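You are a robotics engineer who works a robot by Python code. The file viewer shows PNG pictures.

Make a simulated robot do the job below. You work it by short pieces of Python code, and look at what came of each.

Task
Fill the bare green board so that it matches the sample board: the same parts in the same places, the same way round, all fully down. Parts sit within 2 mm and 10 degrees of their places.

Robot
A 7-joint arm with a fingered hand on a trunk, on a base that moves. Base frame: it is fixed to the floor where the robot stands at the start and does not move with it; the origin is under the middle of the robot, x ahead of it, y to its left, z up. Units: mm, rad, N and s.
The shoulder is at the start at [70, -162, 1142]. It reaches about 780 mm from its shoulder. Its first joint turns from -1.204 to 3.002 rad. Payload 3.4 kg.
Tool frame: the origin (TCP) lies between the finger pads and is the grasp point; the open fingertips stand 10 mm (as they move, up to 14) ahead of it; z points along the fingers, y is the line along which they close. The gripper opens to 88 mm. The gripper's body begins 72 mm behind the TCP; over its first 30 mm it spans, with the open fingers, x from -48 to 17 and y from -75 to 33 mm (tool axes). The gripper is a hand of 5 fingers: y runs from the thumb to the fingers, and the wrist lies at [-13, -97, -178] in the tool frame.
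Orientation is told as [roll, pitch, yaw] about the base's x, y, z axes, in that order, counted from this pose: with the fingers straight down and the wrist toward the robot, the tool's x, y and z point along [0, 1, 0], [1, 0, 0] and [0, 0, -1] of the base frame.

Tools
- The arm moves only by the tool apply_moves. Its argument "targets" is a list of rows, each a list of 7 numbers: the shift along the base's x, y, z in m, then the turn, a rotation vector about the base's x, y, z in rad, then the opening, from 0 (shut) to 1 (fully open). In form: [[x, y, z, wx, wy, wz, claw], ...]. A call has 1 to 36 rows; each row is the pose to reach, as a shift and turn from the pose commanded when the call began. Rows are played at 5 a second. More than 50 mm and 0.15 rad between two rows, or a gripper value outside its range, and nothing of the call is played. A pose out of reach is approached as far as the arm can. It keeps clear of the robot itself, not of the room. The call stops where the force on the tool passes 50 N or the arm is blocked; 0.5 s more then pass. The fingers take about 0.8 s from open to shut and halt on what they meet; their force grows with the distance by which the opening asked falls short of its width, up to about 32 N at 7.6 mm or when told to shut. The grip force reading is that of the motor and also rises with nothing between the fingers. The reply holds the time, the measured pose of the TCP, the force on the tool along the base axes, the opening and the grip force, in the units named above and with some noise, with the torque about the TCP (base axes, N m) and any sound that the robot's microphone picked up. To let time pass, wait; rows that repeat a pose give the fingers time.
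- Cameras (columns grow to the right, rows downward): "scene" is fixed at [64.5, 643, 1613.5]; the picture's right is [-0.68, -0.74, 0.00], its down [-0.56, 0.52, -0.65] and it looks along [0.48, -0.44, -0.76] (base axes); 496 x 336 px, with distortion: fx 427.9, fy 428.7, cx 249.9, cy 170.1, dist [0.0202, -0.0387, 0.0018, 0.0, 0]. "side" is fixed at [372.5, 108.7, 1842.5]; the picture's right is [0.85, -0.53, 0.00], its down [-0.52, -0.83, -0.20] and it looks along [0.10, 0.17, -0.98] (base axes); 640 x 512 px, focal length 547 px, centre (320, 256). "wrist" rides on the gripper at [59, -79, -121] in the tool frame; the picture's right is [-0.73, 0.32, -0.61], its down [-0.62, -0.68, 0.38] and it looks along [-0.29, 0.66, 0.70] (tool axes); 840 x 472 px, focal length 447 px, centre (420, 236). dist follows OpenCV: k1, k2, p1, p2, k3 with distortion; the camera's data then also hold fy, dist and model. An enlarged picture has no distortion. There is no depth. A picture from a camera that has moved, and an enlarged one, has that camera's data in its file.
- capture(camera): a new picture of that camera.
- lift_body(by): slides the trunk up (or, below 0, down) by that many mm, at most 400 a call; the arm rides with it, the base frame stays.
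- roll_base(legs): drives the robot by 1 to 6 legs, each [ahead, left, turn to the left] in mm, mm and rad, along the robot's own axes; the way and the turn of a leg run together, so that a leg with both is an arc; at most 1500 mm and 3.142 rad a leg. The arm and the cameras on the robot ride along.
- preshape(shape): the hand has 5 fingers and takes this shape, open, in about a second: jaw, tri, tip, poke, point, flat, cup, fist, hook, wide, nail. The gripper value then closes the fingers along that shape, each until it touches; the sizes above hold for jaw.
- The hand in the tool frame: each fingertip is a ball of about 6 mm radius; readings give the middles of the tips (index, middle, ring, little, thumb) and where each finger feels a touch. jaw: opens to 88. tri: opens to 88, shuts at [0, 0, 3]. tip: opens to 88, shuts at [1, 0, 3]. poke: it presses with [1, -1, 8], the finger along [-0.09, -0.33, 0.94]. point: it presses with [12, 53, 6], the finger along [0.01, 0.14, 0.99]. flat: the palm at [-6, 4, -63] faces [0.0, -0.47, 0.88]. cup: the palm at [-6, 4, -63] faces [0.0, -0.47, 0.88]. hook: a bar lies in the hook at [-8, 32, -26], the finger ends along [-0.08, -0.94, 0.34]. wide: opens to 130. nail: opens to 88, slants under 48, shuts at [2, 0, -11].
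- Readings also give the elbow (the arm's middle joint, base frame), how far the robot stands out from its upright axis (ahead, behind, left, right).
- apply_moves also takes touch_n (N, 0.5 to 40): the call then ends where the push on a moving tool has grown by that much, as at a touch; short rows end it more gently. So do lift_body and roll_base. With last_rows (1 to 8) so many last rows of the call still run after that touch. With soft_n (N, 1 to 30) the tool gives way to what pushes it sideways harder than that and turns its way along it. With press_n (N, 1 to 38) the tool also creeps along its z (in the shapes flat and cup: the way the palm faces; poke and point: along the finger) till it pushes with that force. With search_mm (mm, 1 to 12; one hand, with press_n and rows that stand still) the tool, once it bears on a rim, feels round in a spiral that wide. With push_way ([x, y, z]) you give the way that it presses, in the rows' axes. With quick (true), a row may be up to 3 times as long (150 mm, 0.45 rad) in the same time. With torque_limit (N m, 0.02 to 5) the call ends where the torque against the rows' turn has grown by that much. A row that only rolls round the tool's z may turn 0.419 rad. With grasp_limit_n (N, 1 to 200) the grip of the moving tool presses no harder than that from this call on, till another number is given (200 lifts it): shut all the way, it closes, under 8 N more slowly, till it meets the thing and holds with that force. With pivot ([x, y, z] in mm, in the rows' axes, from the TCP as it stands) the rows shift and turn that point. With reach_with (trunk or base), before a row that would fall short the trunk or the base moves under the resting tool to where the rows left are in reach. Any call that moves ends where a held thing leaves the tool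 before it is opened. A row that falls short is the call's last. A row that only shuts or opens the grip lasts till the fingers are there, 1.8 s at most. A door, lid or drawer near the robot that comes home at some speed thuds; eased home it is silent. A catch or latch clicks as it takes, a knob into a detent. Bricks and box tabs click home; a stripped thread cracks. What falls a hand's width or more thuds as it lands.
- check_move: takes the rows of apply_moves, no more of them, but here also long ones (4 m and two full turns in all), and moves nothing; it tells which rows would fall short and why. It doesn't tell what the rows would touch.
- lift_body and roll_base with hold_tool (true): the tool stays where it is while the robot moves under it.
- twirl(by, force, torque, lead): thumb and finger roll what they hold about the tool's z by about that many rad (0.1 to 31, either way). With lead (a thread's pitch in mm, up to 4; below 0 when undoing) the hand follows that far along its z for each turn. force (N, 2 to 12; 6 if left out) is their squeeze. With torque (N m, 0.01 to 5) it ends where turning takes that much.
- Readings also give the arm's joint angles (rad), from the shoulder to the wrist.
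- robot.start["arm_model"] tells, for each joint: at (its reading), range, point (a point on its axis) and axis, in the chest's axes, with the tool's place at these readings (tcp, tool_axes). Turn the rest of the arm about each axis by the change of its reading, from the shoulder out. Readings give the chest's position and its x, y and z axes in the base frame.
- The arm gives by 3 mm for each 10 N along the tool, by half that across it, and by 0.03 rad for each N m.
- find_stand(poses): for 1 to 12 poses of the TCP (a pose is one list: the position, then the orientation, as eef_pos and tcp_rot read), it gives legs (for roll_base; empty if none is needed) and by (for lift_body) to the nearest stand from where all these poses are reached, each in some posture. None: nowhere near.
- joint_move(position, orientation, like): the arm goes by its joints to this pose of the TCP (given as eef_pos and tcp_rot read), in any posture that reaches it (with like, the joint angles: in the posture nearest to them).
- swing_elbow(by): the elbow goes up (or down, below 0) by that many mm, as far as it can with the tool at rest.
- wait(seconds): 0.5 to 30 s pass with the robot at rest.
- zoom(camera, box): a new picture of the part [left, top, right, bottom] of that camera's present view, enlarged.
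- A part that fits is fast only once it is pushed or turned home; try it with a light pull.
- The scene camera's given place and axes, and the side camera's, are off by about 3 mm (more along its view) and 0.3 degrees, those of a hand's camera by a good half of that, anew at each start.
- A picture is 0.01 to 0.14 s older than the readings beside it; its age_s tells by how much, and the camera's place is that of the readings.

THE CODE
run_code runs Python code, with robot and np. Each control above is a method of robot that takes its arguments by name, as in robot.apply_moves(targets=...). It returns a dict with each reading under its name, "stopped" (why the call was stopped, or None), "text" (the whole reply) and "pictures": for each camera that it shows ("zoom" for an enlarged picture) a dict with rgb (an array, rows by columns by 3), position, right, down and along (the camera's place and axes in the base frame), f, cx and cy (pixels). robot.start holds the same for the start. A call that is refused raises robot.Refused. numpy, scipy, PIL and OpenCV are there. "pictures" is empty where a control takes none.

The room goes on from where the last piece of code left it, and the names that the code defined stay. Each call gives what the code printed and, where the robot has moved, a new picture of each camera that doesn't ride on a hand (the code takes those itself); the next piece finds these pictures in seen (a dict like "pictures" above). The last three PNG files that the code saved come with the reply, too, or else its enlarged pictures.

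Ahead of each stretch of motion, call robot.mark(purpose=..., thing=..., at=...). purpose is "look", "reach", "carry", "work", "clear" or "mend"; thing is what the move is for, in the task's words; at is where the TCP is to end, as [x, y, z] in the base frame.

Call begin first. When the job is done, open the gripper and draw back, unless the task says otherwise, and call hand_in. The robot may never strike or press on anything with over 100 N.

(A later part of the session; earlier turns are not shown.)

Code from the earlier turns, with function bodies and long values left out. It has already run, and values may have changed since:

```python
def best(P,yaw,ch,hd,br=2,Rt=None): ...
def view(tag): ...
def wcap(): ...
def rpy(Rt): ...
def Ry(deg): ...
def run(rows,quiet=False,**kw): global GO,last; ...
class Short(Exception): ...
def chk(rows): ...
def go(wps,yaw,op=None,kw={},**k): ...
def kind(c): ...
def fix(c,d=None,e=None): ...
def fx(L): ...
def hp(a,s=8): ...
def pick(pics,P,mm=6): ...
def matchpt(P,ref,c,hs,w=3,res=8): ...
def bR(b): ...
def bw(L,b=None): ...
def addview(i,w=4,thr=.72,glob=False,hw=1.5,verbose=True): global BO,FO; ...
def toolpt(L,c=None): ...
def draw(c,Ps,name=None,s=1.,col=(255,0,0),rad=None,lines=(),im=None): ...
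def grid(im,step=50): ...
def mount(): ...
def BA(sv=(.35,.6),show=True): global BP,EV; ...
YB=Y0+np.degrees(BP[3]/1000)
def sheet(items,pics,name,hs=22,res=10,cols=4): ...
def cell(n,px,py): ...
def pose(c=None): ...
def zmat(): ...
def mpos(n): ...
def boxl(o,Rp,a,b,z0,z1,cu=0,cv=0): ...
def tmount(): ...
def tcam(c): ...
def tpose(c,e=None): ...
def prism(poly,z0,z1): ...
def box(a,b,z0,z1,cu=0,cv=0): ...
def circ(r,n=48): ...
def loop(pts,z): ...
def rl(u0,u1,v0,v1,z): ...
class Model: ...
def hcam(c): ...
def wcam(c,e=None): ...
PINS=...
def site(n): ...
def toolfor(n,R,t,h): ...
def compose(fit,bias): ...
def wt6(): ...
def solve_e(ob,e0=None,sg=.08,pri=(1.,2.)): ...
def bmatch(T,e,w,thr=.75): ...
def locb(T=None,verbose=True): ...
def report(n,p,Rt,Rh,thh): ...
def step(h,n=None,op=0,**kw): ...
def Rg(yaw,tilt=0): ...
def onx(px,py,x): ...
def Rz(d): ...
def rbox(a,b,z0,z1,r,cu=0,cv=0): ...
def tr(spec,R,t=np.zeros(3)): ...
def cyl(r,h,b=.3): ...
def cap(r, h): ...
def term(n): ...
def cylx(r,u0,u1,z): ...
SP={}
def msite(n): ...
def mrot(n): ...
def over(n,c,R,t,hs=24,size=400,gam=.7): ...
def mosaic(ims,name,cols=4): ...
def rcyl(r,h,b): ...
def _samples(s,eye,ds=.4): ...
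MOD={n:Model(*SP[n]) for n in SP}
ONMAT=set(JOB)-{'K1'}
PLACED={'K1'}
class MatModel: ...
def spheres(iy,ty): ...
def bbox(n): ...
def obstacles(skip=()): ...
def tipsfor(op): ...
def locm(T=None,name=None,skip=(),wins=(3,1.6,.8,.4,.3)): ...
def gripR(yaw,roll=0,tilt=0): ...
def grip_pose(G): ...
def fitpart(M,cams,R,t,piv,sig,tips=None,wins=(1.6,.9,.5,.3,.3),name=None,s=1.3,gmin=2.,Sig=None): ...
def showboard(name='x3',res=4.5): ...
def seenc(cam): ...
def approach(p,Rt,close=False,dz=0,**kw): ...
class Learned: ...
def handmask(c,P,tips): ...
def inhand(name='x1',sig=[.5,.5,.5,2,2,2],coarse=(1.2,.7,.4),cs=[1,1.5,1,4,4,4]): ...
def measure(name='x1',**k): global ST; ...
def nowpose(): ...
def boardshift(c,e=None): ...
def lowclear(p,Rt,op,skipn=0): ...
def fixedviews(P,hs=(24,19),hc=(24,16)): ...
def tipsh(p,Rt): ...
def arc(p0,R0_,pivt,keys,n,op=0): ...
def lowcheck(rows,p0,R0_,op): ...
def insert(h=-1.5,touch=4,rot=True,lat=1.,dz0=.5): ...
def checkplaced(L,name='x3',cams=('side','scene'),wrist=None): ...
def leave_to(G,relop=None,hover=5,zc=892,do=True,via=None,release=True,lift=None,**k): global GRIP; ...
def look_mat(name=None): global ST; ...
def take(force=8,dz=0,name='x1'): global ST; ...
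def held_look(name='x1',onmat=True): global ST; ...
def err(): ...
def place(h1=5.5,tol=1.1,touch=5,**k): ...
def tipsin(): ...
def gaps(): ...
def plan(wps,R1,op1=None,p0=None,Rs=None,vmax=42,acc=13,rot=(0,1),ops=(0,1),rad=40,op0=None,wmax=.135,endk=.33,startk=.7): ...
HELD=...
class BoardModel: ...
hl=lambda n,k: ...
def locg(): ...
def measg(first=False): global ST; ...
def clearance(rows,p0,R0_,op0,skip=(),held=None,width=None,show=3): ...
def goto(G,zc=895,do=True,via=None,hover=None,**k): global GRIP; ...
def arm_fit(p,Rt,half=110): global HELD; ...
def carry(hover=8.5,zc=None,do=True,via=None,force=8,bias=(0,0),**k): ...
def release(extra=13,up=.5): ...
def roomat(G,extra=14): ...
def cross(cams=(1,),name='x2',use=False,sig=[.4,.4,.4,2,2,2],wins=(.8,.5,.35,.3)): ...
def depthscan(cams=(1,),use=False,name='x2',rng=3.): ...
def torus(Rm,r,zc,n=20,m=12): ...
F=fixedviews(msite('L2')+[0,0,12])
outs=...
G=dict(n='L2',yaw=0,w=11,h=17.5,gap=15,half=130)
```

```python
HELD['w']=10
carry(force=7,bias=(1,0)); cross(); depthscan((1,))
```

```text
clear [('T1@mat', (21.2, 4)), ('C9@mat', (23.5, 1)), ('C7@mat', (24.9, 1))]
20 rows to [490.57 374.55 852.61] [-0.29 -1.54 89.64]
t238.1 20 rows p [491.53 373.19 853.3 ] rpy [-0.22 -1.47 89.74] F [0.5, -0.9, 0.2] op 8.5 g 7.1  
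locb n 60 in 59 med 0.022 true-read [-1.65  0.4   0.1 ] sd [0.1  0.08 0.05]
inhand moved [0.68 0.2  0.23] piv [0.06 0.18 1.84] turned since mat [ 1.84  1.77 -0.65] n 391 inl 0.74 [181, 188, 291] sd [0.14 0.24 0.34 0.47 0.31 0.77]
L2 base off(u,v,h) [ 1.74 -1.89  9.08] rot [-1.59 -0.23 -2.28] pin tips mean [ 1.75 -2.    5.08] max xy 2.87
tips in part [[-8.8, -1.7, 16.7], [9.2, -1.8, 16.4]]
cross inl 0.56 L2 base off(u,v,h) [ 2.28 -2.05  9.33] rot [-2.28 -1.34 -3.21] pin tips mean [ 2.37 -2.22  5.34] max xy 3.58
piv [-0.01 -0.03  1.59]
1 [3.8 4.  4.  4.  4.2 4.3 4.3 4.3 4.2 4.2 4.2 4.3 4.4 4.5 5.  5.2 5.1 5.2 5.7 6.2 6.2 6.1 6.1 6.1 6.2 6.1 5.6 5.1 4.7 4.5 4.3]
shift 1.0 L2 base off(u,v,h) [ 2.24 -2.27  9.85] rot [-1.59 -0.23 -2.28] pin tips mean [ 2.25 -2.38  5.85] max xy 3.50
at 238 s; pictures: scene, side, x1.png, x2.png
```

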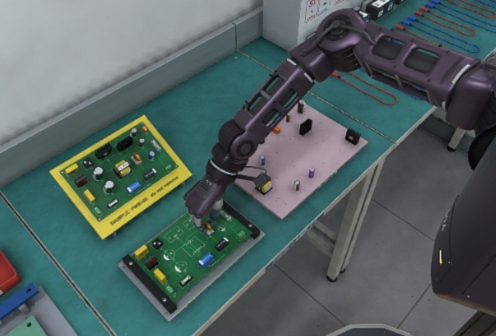

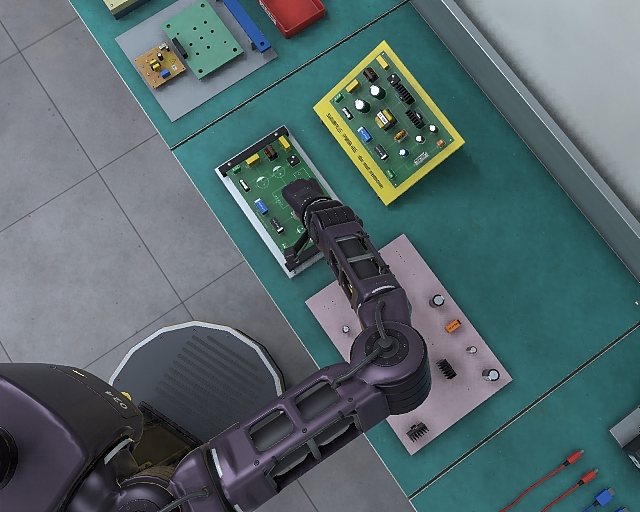

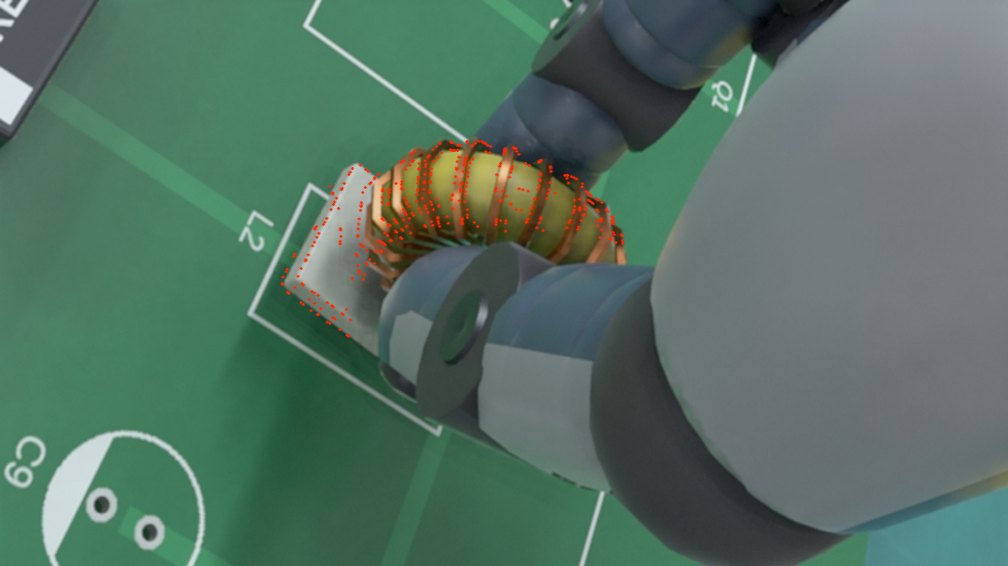

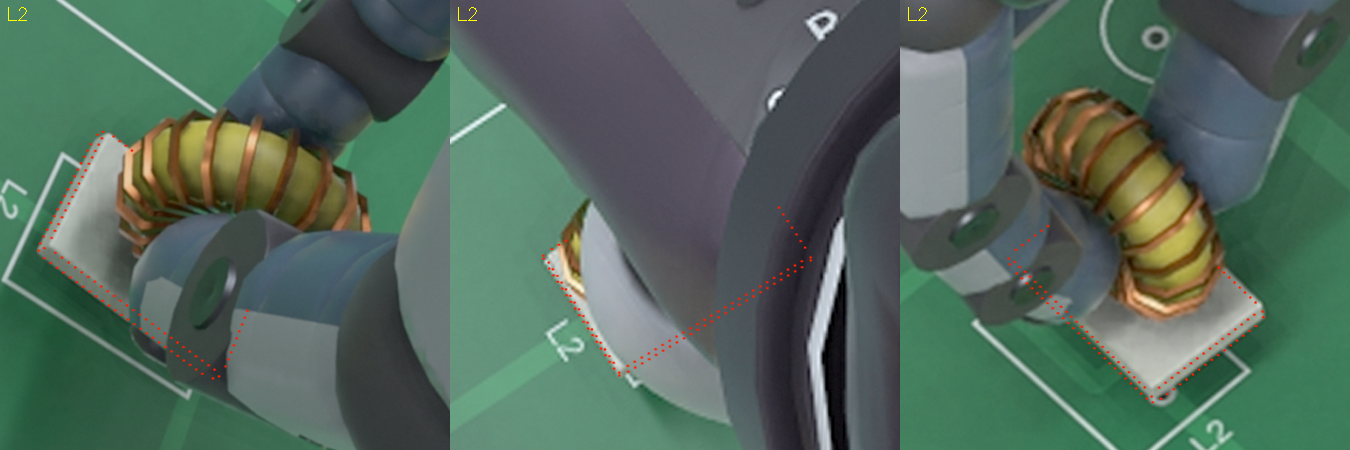

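```python
depthscan((1,),use=True); step(5.5,touch_n=2.5); measure(); cross(); depthscan((1,))
```

```text
1 [3.8 4.  4.  4.  4.2 4.3 4.3 4.2 4.2 4.2 4.2 4.3 4.4 4.5 4.9 5.2 5.  5.2 5.7 6.2 6.2 6.1 6.1 6.1 6.1 6.1 5.6 5.1 4.7 4.5 4.3]
shift 1.0 L2 base off(u,v,h) [ 2.24 -2.27  9.85] rot [-1.59 -0.23 -2.28] pin tips mean [ 2.25 -2.38  5.85] max xy 3.50
t238.9 2 rows p [492.68 373.63 849.22] rpy [-1.98 -1.91 91.87] F [-0.4, -1.0, -0.5] op 8.9 g 7.3  
locb n 60 in 59 med 0.022 true-read [ 0.24  1.69 -0.35] sd [0.09 0.08 0.05]
inhand moved [-0.06  0.    0.1 ] piv [ 0.36 -0.32  1.15] turned since mat [ 1.74  1.59 -0.15] n 385 inl 0.73 [282, 280, 279] sd [0.14 0.24 0.35 0.45 0.3  0.74]
L2 base off(u,v,h) [0.54 1.54 5.2 ] rot [ 0.34  0.2  -0.73] pin tips mean [0.53 1.56 1.2 ] max xy 1.68
cross inl 0.78 L2 base off(u,v,h) [0.79 1.49 5.24] rot [ 0.16 -0.27 -1.19] pin tips mean [0.81 1.5  1.24] max xy 1.78
piv [ 0.34 -0.42  1.11]
1 [5.4 5.4 5.1 4.8 4.6 4.6 4.9 5.2 5.5 5.7 5.8 5.9 6.3 6.6 6.5 6.5 6.1 6.  6.  5.9 5.6 5.1 4.8 4.7 4.4 4.1 4.  3.9 3.8 3.8 3.8]
shift -0.4 L2 base off(u,v,h) [0.33 1.7  4.9 ] rot [ 0.34  0.2  -0.73] pin tips mean [0.32 1.72 0.9 ] max xy 1.77
at 239 s; pictures: scene, side, x1.png, x2.png
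```

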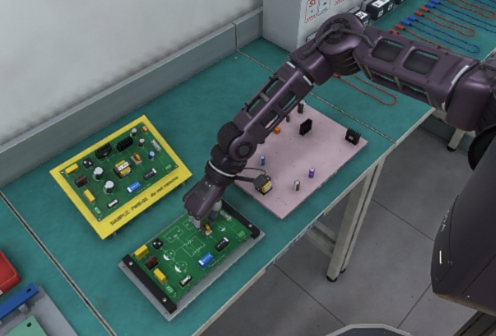

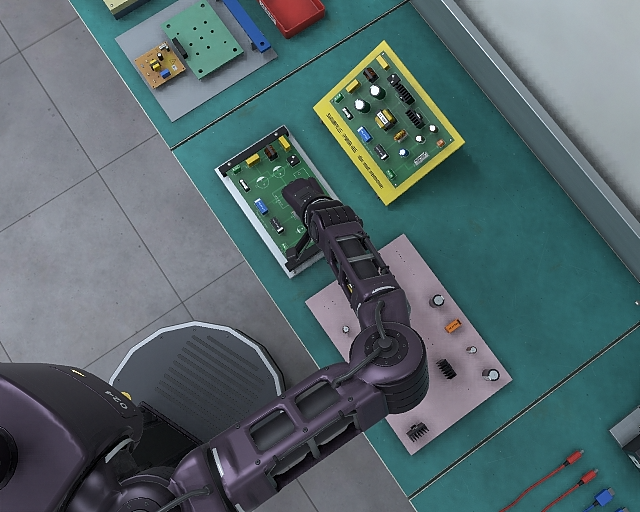

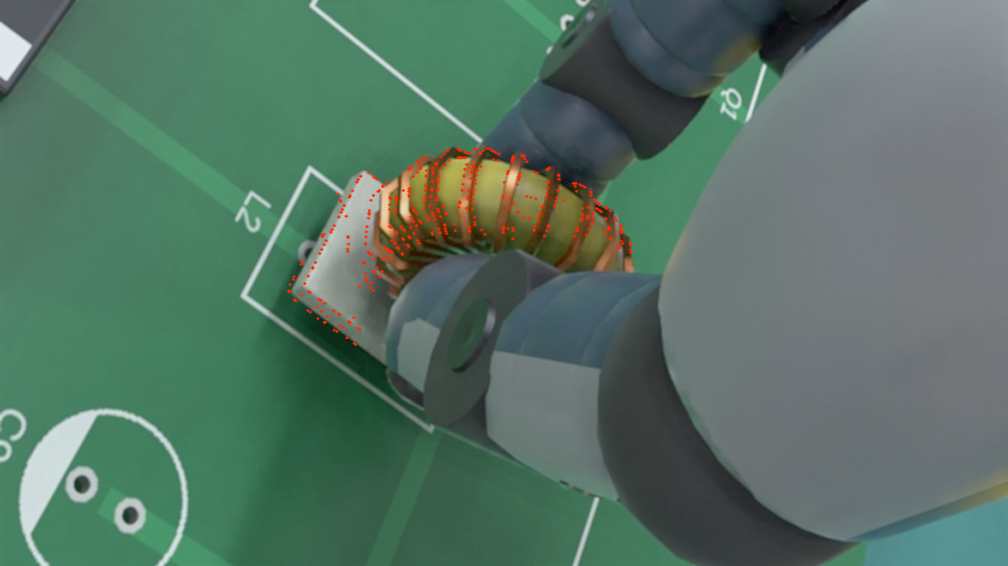

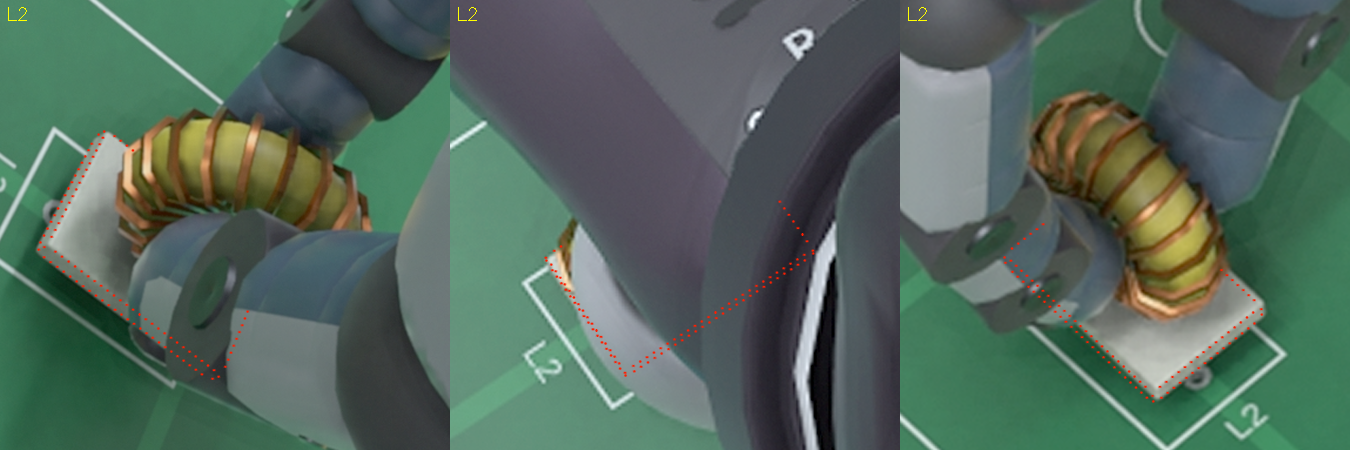

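```python
insert(-2,4.5,dz0=.2,lat=.9); measure(); cross()
```

```text
t240.8 5 rows p [489.97 375.6  843.9 ] rpy [-1.47 -1.59 92.8 ] F [1.6, 1.0, 1.1] op 9.4 g 6.7 STOP stopped in row 5: the force on the tool changed by as much as was asked; the commanded pose now lies on the row's line, as far along as the tool got
locb n 54 in 53 med 0.021 true-read [ 0.38  0.36 -0.35] sd [0.1  0.08 0.05]
inhand moved [-0.49  0.02 -0.2 ] piv [-0.14 -0.3   0.95] turned since mat [1.37 0.05 0.03] n 389 inl 0.79 [265, 215, 309] sd [0.14 0.24 0.35 0.47 0.25 0.66]
L2 base off(u,v,h) [-0.27 -0.18  0.1 ] rot [1.41 0.33 0.02] pin tips mean [-0.29 -0.08 -3.9 ] max xy 0.31
cross inl 0.70 L2 base off(u,v,h) [-0.4  -0.15 -0.11] rot [0.77 0.48 0.3 ] pin tips mean [-0.44 -0.09 -4.11] max xy 0.48
piv [-0.36 -0.22  1.16]
at 241 s; pictures: scene, side, x1.png, x2.png
```

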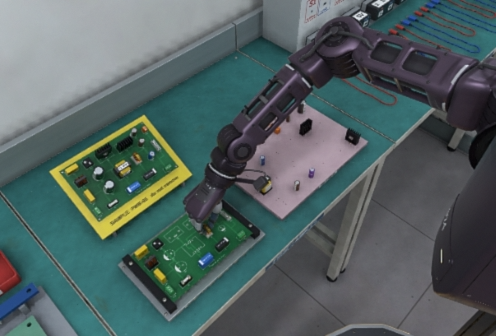

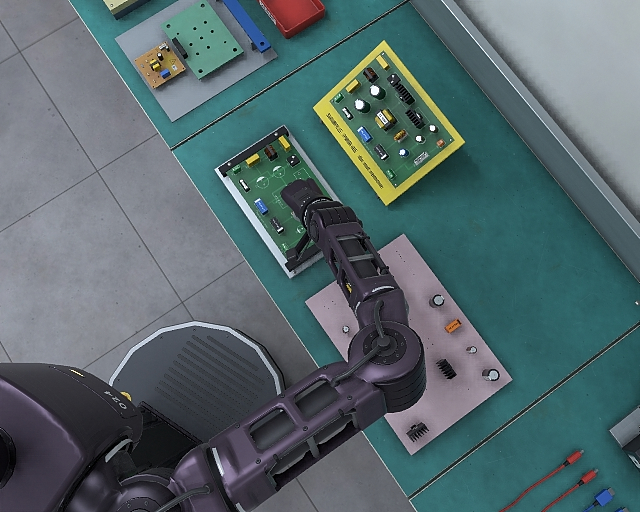

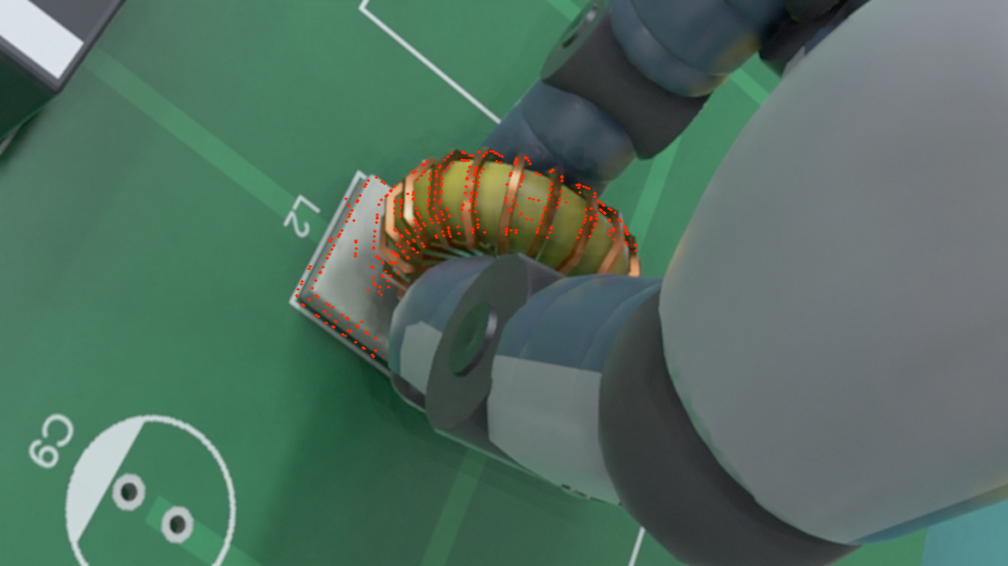

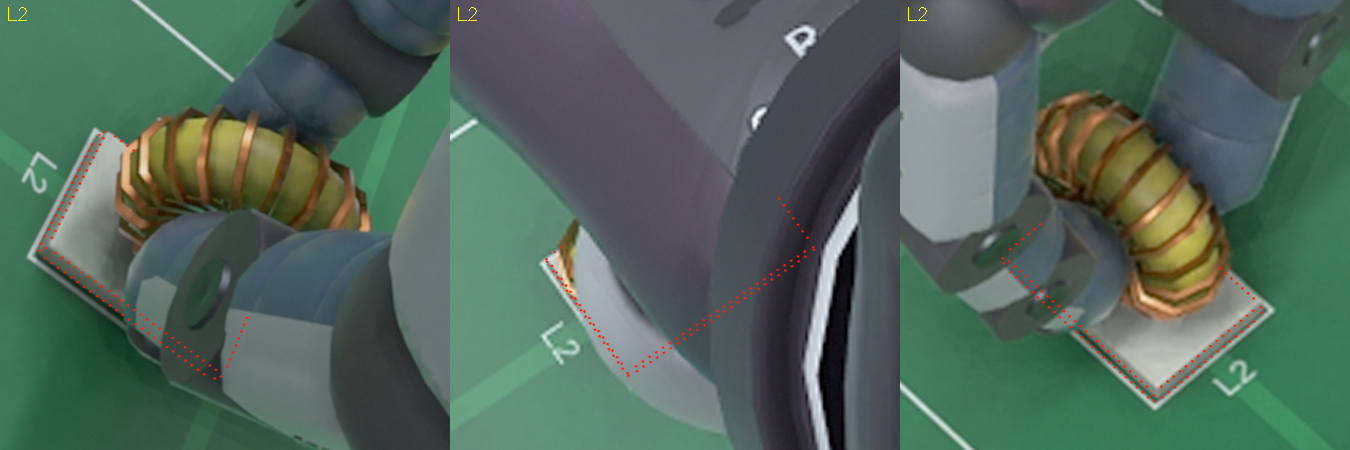

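```python
g=release(15); assert g>1.5
import io,contextlib
def room(G,extra=13):
    n=G['n']; pt,Rt=grip_pose(G); op=(G['w']+G.get('gap',13))/88
    Rh,th_=Rt.T@mrot(n),Rt.T@(msite(n)-pt); pb,Rb=toolfor(n,Rh,th_,0)
    f=io.StringIO()
    with contextlib.redirect_stdout(f):
        clearance([[0,0,0,0,0,0,op],[0,0,.02,0,0,0,op]],pt,Rt,op,skip=[n],show=1); o2=(G['w']+extra)/88; clearance([[0,0,0,0,0,0,o2],[0,0,.02,0,0,0,o2]],pb,Rb,o2,skip=[n],show=2)
    ms=[best(P,0,np.array([3,186,1222.]),.446,3,R)[1] for P,R in ((pt,Rt),(pt+[0,0,60],Rt),(pb,Rb),(pb+[0,0,55],Rb))]
    print(n,'yaw',G['yaw'],'->',round(np.degrees(rpy(Rb)[2])-YB),f.getvalue().replace('\n',' ').replace('clear',''),np.round(ms,2))
P0,M0=set(PLACED),set(ONMAT)
for n,ys in (('C7',(0,30,45,60,75,90)),('C8',(-90,-60,-30,-15,0,15,30)),('C9',(-90,-60,-45,-30,-15,0,15,30))):
    for y in ys: room(dict(n=n,yaw=y,w=13,h=20))
    PLACED.add(n); ONMAT.discard(n)
PLACED.clear(); PLACED.update(P0); ONMAT.clear(); ONMAT.update(M0)
```

```text
released: op 26.3 gaps index 7.6 thumb 7.3 touch None F [-0.3, -0.4, 0.6]
C7 yaw 0 -> 0  [('purple', (27.8, 1))]  [('CN2', (16.7, 1)), ('CN3', (22.3, 1))]  [0.16 0.12 0.34 0.31]
C7 yaw 30 -> 30  [('T1@mat', (22.4, 1))]  [('CN2', (7.8, 1)), ('CN3', (18.4, 1))]  [0.34 0.19 0.58 0.54]
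C7 yaw 45 -> 45  [('T1@mat', (21.9, 1))]  [('CN2', (4.0, 1)), ('CN3', (19.6, 1))]  [0.4  0.26 0.73 0.67]
C7 yaw 60 -> 60  [('purple', (19.9, 1))]  [('CN2', (1.9, 1)), ('railR', (17.9, 1))]  [0.48 0.34 0.83 0.78]
C7 yaw 75 -> 75  [('purple', (17.0, 1))]  [('CN2', (0.9, 1)), ('railR', (16.6, 1))]  [0.58 0.44 0.85 0.8 ]
C7 yaw 90 -> 90  [('purple', (16.3, 1))]  [('CN2', (0.7, 1)), ('railR', (16.2, 1))]  [0.67 0.54 0.77 0.75]
C8 yaw -90 -> 0  [('C1@mat', (9.4, 1))]  [('C7', (-4.2, 1)), ('L2', (15.5, 1))]  [0.17 0.08 0.28 0.26]
C8 yaw -60 -> 30  [('C1@mat', (10.1, 1))]  [('C7', (4.0, 1)), ('CN3', (9.4, 1))]  [0.29 0.19 0.52 0.49]
C8 yaw -30 -> 60  [('C1@mat', (11.1, 1))]  [('CN3', (4.4, 1)), ('C7', (15.1, 2))]  [0.49 0.4  0.79 0.74]
C8 yaw -15 -> 75  [('C1@mat', (14.4, 1))]  [('CN3', (3.6, 1)), ('L2', (11.5, 1))]  [0.66 0.56 0.86 0.79]
C8 yaw 0 -> 90  [('D5@mat', (13.9, 1))]  [('CN3', (5.3, 1)), ('L2', (5.5, 1))]  [0.85 0.73 0.81 0.76]
C8 yaw 15 -> 105  [('D5@mat', (14.8, 1))]  [('L2', (-0.5, 1)), ('CN3', (8.8, 1))]  [1.01 0.89 0.68 0.67]
C8 yaw 30 -> 120  [('D5@mat', (17.4, 1))]  [('L2', (-3.6, 1)), ('CN2', (6.9, 1))]  [1.05 0.94 0.49 0.48]
C9 yaw -90 -> 0  [('T1@mat', (33.9, 1))]  [('C8', (1.8, 1)), ('K2', (11.6, 1))]  [0.08 0.03 0.22 0.21]
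C9 yaw -60 -> 30  [('T1@mat', (23.2, 1))]  [('L2', (4.4, 1)), ('C8', (8.3, 1))]  [0.12 0.08 0.44 0.41]
C9 yaw -45 -> 45  [('T1@mat', (20.9, 1))]  [('L2', (-0.0, 1)), ('CN3', (13.7, 1))]  [0.15 0.11 0.59 0.54]
C9 yaw -30 -> 60  [('T1@mat', (21.8, 1))]  [('L2', (-3.6, 1)), ('CN3', (9.4, 1))]  [0.2  0.16 0.74 0.65]
C9 yaw -15 -> 75  [('T1@mat', (25.6, 1))]  [('L2', (-5.2, 1)), ('CN3', (5.7, 1))]  [0.31 0.23 0.83 0.73]
C9 yaw 0 -> 90  [('C2@mat', (26.0, 1))]  [('L2', (-4.2, 1)), ('CN3', (3.4, 1))]  [0.44 0.37 0.83 0.78]
C9 yaw 15 -> 105  [('C2@mat', (24.1, 1))]  [('L2', (1.5, 1)), ('CN3', (3.4, 1))]  [0.63 0.55 0.74 0.72]
C9 yaw 30 -> 120  [('C2@mat', (25.8, 1))]  [('CN3', (4.5, 1)), ('L2', (7.0, 1))]  [0.76 0.62 0.61 0.6 ]
at 242 s; pictures: scene, side
```

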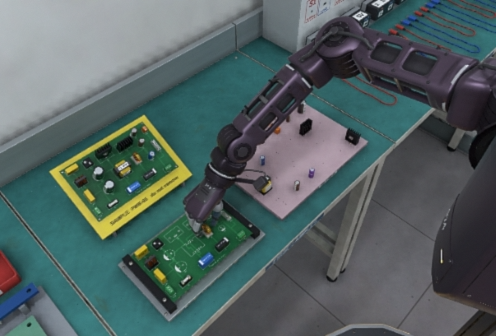

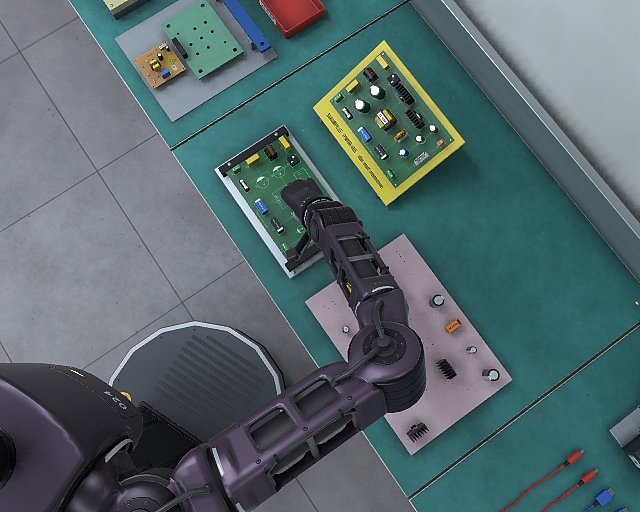

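```python
G=dict(n='C7',yaw=30,w=13,h=19.5,half=130)
print(PINS['C7'],PINS['C8'],PINS['C9'])
goto(G)
```

```text
[(-2.5, 0), (2.5, 0)] [(-2.5, 0), (2.5, 0)] [(0, 2.5), (0, -2.5)]
clear [('T1@mat', (25.6, 17)), ('CN3', (26.0, 1)), ('purple', (32.7, 17))]
at grip clear [('T1@mat', (22.2, 1)), ('purple', (30.5, 1)), ('C9@mat', (66.7, 1))]
t246.5 17 rows p [451.54 138.61 843.93] rpy [ 0.06 -0.   32.76] F [-0.2, 0.2, -0.1] op 27.2 g 0.1  
locm n 625 inl 0.56 true-read [-1.23  1.12  1.14] sd [0.21 0.27 0.27]
to go (tool) [ 0.21 -0.7  11.84] [-0.1  -0.06 -0.09]
model vs map [0.   0.01 0.01] n 379 inl 0.84
at 247 s; pictures: scene, side, x2.png
```

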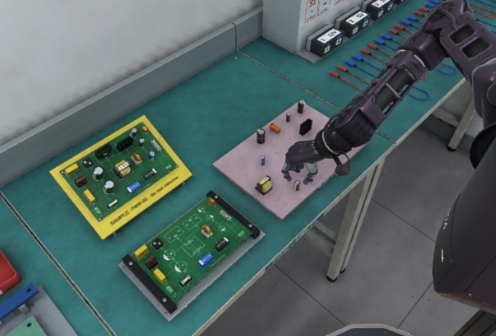

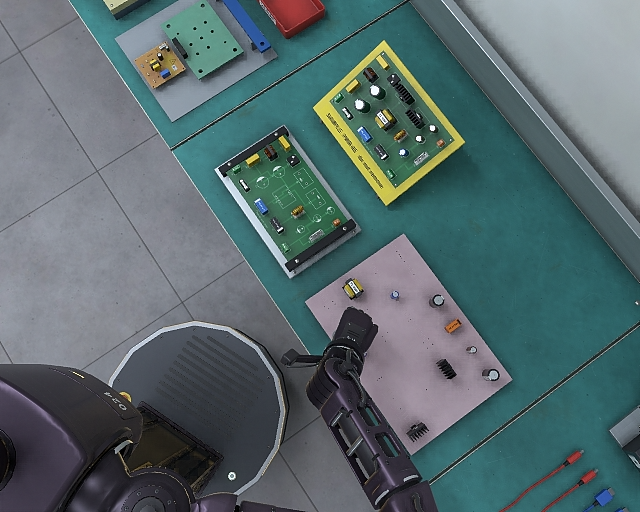

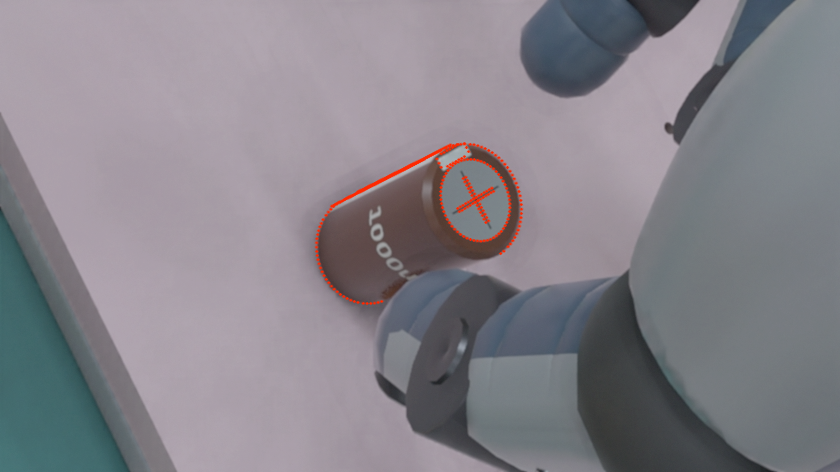

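```python
take(force=7)
```

```text
t249.5 5 rows p [449.   137.8  833.13] rpy [ 0.1   0.05 32.7 ] F [0.7, 0.4, 0.5] op 10.8 g 7.1  
locm n 429 inl 0.41 true-read [0.15 0.72 0.51] sd [0.21 0.3  0.3 ]
inhand moved [-0.16 -0.58 -0.01] piv [ 0.75 -0.65  2.81] turned since mat [ 0.   -0.63 -2.37] n 486 inl 0.96 [467, 467, 467] sd [0.15 0.23 0.34 0.3  0.19 0.68]
tips in part [[-5.0, 8.8, 19.6], [5.8, -9.4, 20.3]] touch in part [[-2.9, 5.7, 20.4], [3.8, -5.5, 20.6]]
at 250 s; pictures: scene, side, x1.png
```

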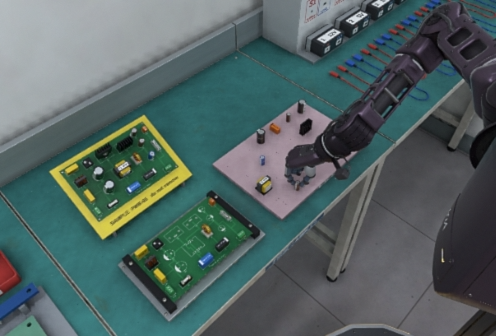

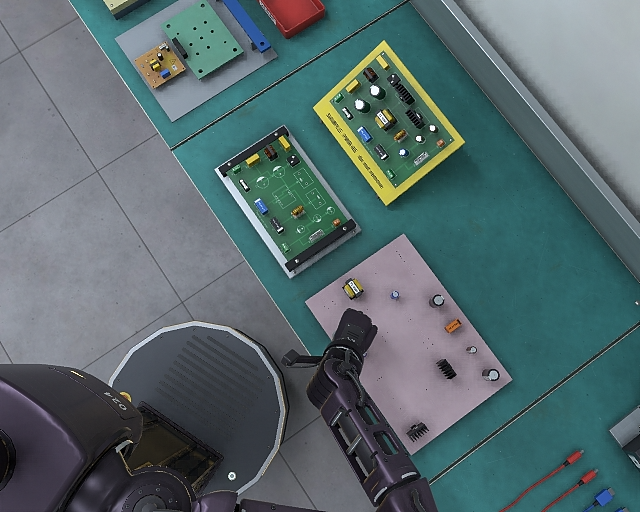

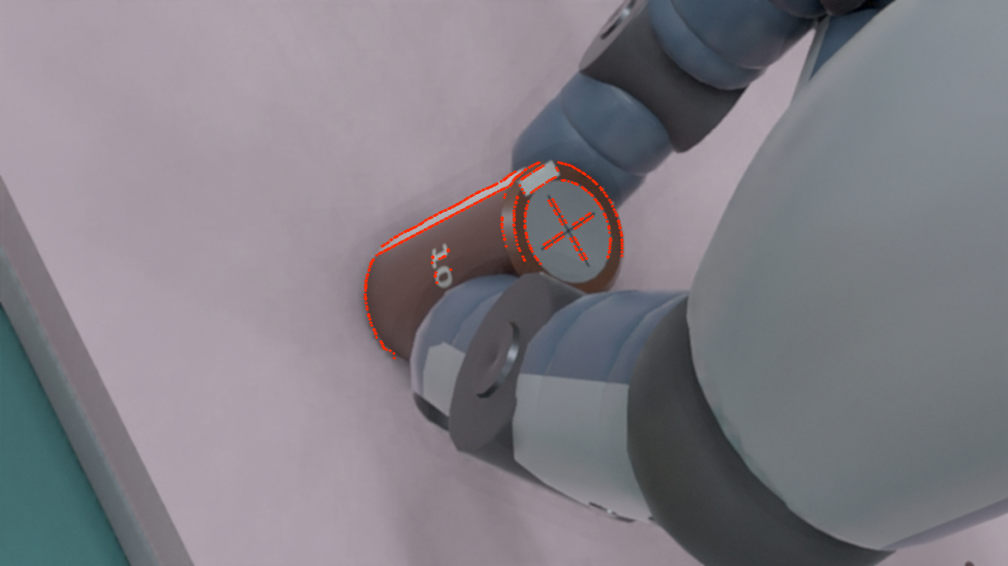

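```python
carry(force=7,bias=(.8,0)); cross(); depthscan((1,))
```

```text
clear [('CN2', (14.4, 14)), ('T1@mat', (27.2, 6)), ('railR', (28.1, 14))]
14 rows to [547.6  345.05 855.8 ] [ 0.63  0.01 30.33]
t252.9 14 rows p [548.64 345.36 856.64] rpy [ 0.53  0.09 30.49] F [-0.3, 0.0, -0.6] op 10.9 g 7.0  
locb n 60 in 60 med 0.023 true-read [-0.09  1.69 -1.02] sd [0.13 0.1  0.06]
inhand moved [-0.07 -0.22 -0.12] piv [ 0.68 -0.87  2.69] turned since mat [ 0.2  -0.6  -3.77] n 483 inl 0.98 [474, 471, 473] sd [0.14 0.22 0.32 0.29 0.19 0.69]
C7 base off(u,v,h) [-0.97  0.8   8.44] rot [-0.26 -0.06  1.48] pin tips mean [-0.97  0.79  4.44] max xy 1.29
tips in part [[-5.0, 9.1, 19.5], [5.4, -9.4, 20.1]]
cross inl 0.60 C7 base off(u,v,h) [-0.76  0.49  8.86] rot [-0.22 -0.53  1.5 ] pin tips mean [-0.72  0.47  4.86] max xy 0.90
piv [ 0.79 -1.19  2.27]
1 [4.4 4.5 4.5 4.5 4.6 4.7 4.9 5.1 5.2 5.5 5.7 5.9 6.1 6.2 6.1 6.1 6.1 6.2 6.4 6.6 6.7 6.9 6.8 6.8 6.7 6.7 6.6 6.6 6.4 6.3 6.1]
shift 1.2 C7 base off(u,v,h) [-1.06  0.1   9.41] rot [-0.26 -0.06  1.48] pin tips mean [-1.05  0.08  5.41] max xy 1.07
at 253 s; pictures: scene, side, x1.png, x2.png
```

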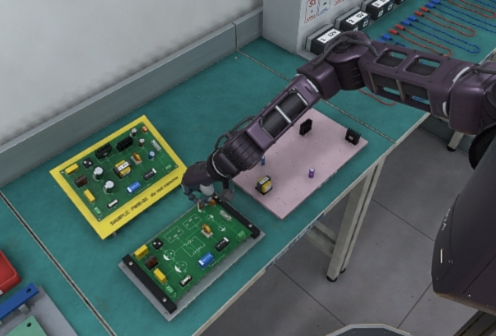

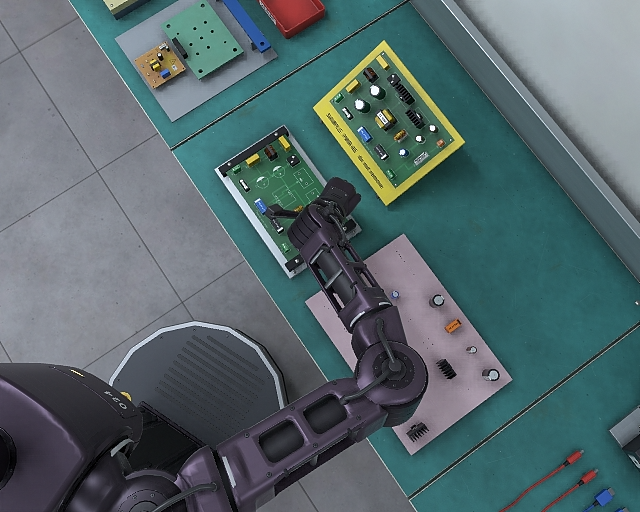

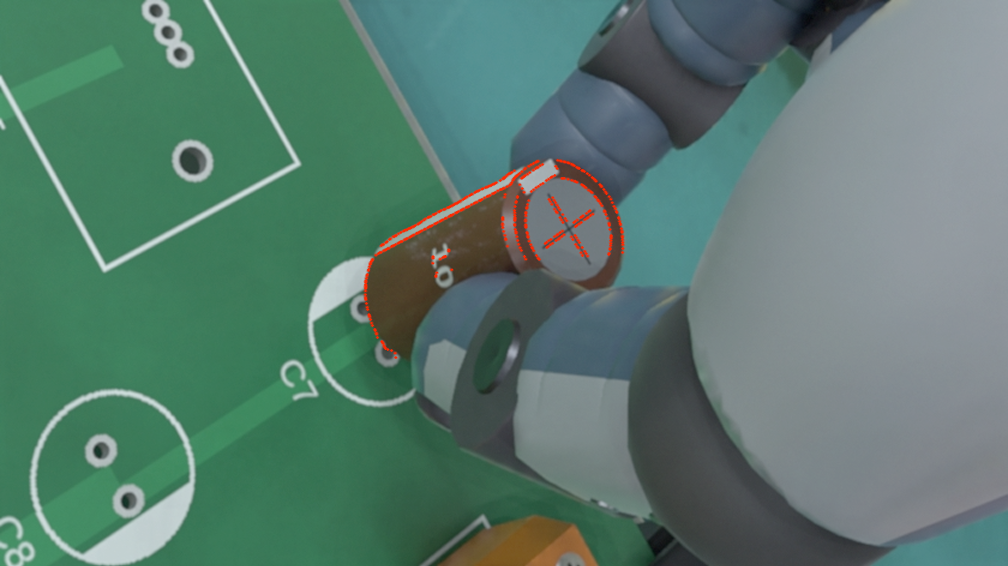

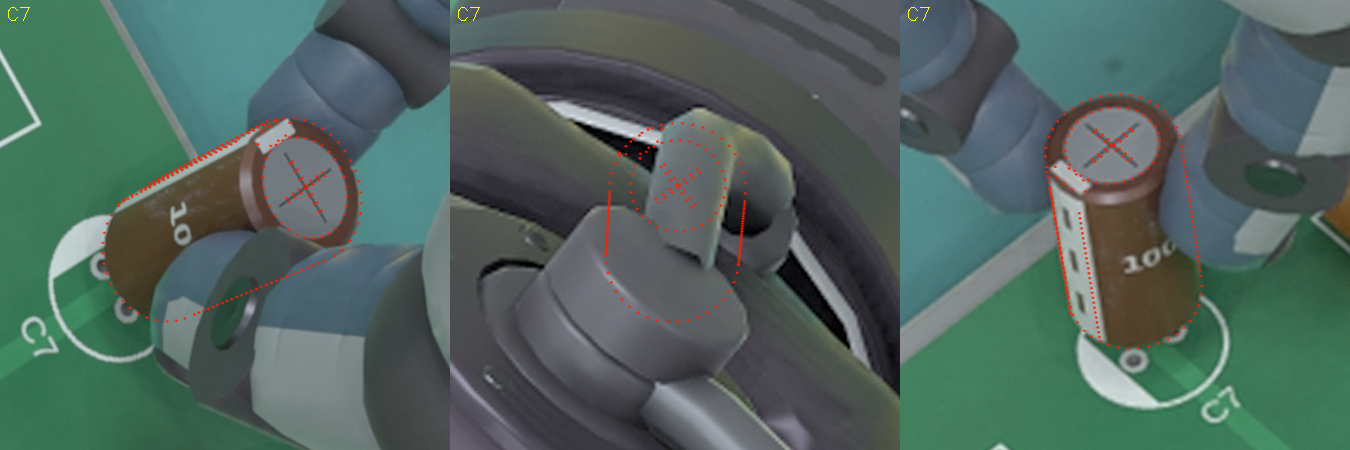

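```python
depthscan((1,),use=True); place(); depthscan((1,))
```

```text
1 [4.4 4.5 4.5 4.6 4.6 4.7 4.9 5.1 5.2 5.5 5.7 5.9 6.1 6.2 6.1 6.1 6.1 6.2 6.4 6.6 6.7 6.8 6.8 6.8 6.7 6.7 6.6 6.6 6.4 6.3 6.1]
shift 1.2 C7 base off(u,v,h) [-1.06  0.1   9.41] rot [-0.26 -0.06  1.48] pin tips mean [-1.05  0.08  5.41] max xy 1.07
t253.7 2 rows p [549.45 345.2  851.08] rpy [ 0.29  0.09 28.77] F [-1.0, -0.4, -0.7] op 10.9 g 6.8  
locb n 57 in 57 med 0.023 true-read [-0.08  0.74  0.29] sd [0.14 0.1  0.07]
inhand moved [0.23 0.07 0.16] piv [ 1.32 -1.39  1.89] turned since mat [-0.1  -0.56 -2.46] n 457 inl 0.98 [448, 447, 448] sd [0.14 0.22 0.33 0.3  0.19 0.72]
C7 base off(u,v,h) [-0.17  0.96  4.98] rot [ 0.12 -0.14 -1.54] pin tips mean [-0.16  0.97  0.98] max xy 1.05
t254.9 5 rows p [547.48 346.13 846.68] rpy [ 0.27  0.17 30.04] F [-0.5, 0.2, 2.1] op 10.9 g 7.2  
locb n 55 in 54 med 0.025 true-read [ 1.   -0.32 -0.3 ] sd [0.13 0.11 0.06]
inhand moved [-0.06  0.08 -0.07] piv [ 1.26 -1.31  1.82] turned since mat [ 0.   -0.41 -2.31] n 450 inl 0.98 [439, 439, 440] sd [0.14 0.22 0.33 0.32 0.2  0.7 ]
C7 base off(u,v,h) [-0.05  0.07  0.08] rot [-0.12 -0.02 -0.39] pin tips mean [-0.05  0.06 -3.92] max xy 0.09
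1 [5.2 5.3 5.5 5.8 6.  6.1 6.3 6.3 6.2 6.2 6.1 6.  6.2 6.4 6.6 6.7 6.7 6.7 6.7 6.7 6.7 6.7 6.6 6.5 6.3 6.1 5.9 5.8 5.7 5.6 5.5]
shift 0.4 C7 base off(u,v,h) [-0.08 -0.17  0.4 ] rot [-0.12 -0.02 -0.39] pin tips mean [-0.08 -0.17 -3.6 ] max xy 0.21
at 255 s; pictures: scene, side, x1.png, x2.png
```

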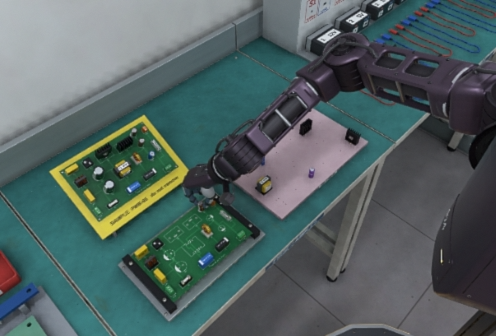

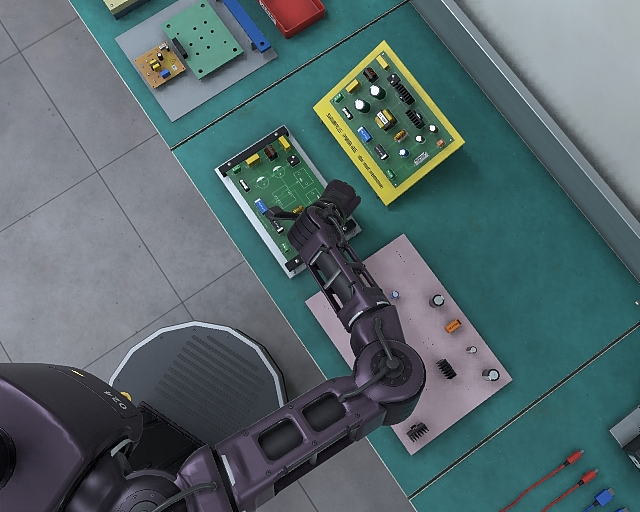

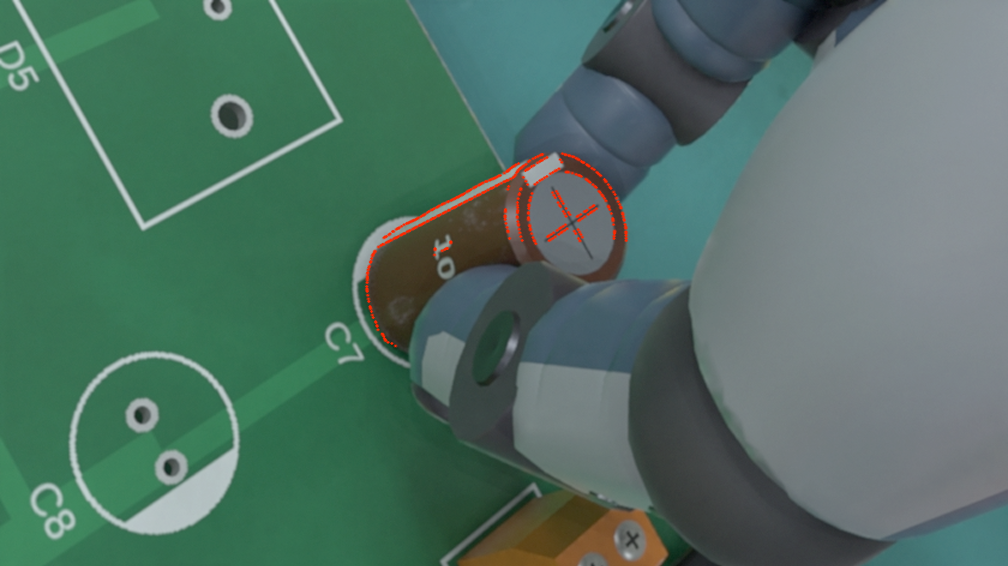

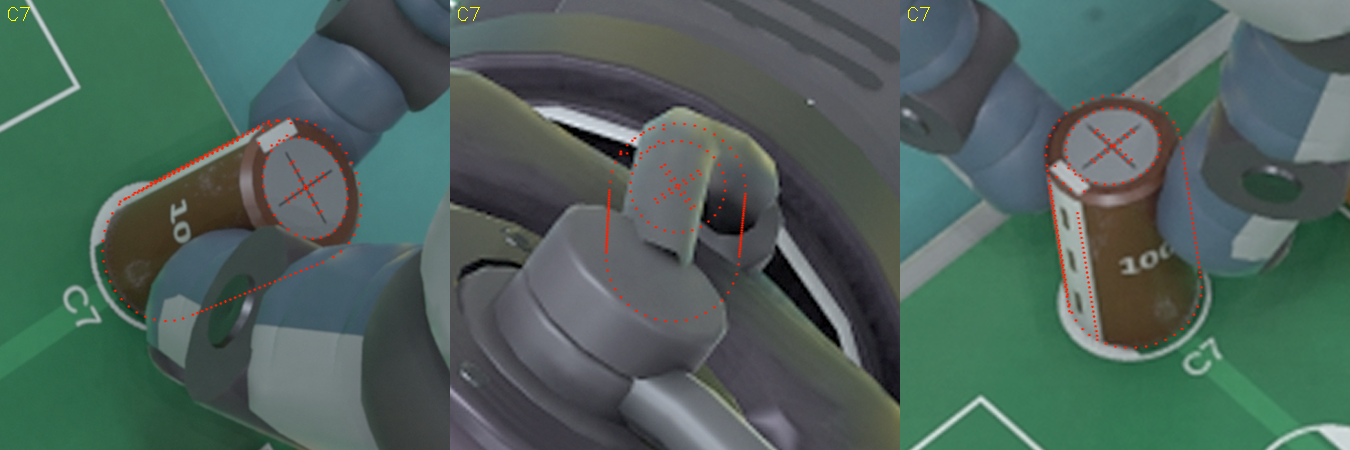

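```python
g=release(13); assert g>1.5
for y in (-52,-48,-45,-40): room(dict(n='C8',yaw=y,w=13,h=19.5))
G=dict(n='C8',yaw=-48,w=13,h=19.5,half=130)
goto(G)
```

```text
released: op 26.2 gaps index 8.1 thumb 4.3 touch None F [0.0, -0.8, 0.7]
C8 yaw -52 -> 38  [('C1@mat', (8.7, 1))]  [('C7', (7.1, 1)), ('CN3', (7.4, 1))]  [0.32 0.23 0.61 0.55]
C8 yaw -48 -> 42  [('C1@mat', (8.6, 1))]  [('CN3', (6.6, 1)), ('C7', (8.7, 1))]  [0.35 0.26 0.64 0.6 ]
C8 yaw -45 -> 45  [('C1@mat', (8.6, 1))]  [('CN3', (6.1, 1)), ('C7', (9.9, 1))]  [0.38 0.26 0.68 0.62]
C8 yaw -40 -> 50  [('C1@mat', (8.9, 1))]  [('CN3', (5.3, 1)), ('C7', (11.7, 1))]  [0.4  0.31 0.72 0.67]
clear [('CN2', (7.9, 1)), ('CN3', (18.9, 1)), ('C1@mat', (20.6, 19))]
at grip clear [('C1@mat', (8.6, 1)), ('D5@mat', (22.5, 1)), ('orange relay', (25.7, 1))]
t260.4 19 rows p [623.22 -15.98 845.68] rpy [  0.11  -0.07 -44.83] F [-0.5, -0.3, -0.5] op 26.6 g 0.1  
locm n 239 inl 0.76 true-read [ 0.26 -0.13 -0.49] sd [0.29 0.22 0.18]
to go (tool) [ 1.43  0.32 11.96] [-0.05  0.12 -0.36]
model vs map [-0.02 -0.    0.01] n 318 inl 0.77
at 260 s; pictures: scene, side, x2.png
```

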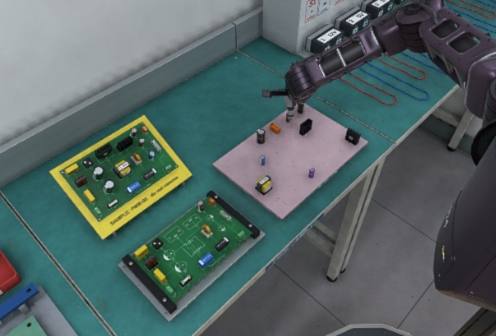

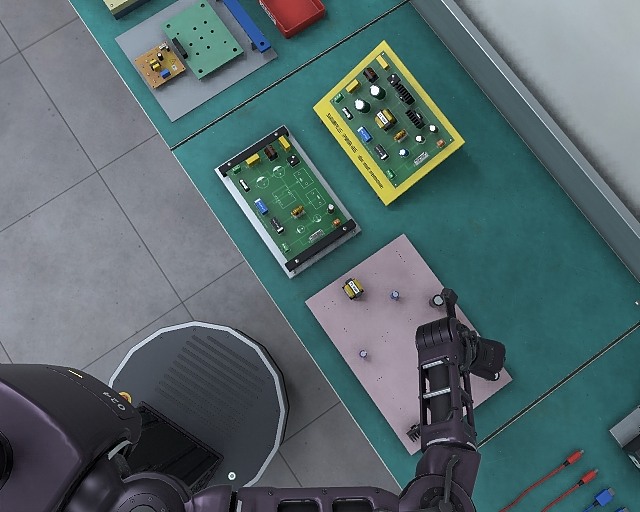

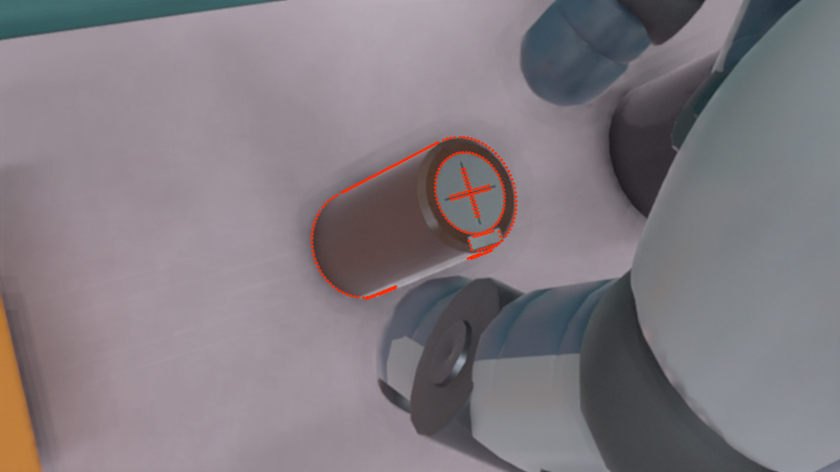

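```python
take(force=7)
```

```text
t263.1 5 rows p [624.35 -16.54 831.7 ] rpy [  0.15  -0.04 -45.46] F [0.5, -0.2, -0.5] op 9.0 g 6.8  
locm n 39 inl 0.64 true-read [ 0.06  0.32 -0.06] sd [0.66 0.27 0.77]
inhand moved [0.33 0.15 0.23] piv [ 1.49 -1.28  1.05] turned since mat [ 0.66 -0.3   0.87] n 465 inl 0.98 [458, 458, 458] sd [0.14 0.22 0.33 0.25 0.17 1.02]
tips in part [[-6.3, 8.4, 18.1], [7.5, -5.9, 18.5]] touch in part [[-3.9, 5.1, 17.9], [4.5, -4.0, 18.5]]
at 263 s; pictures: scene, side, x1.png
```

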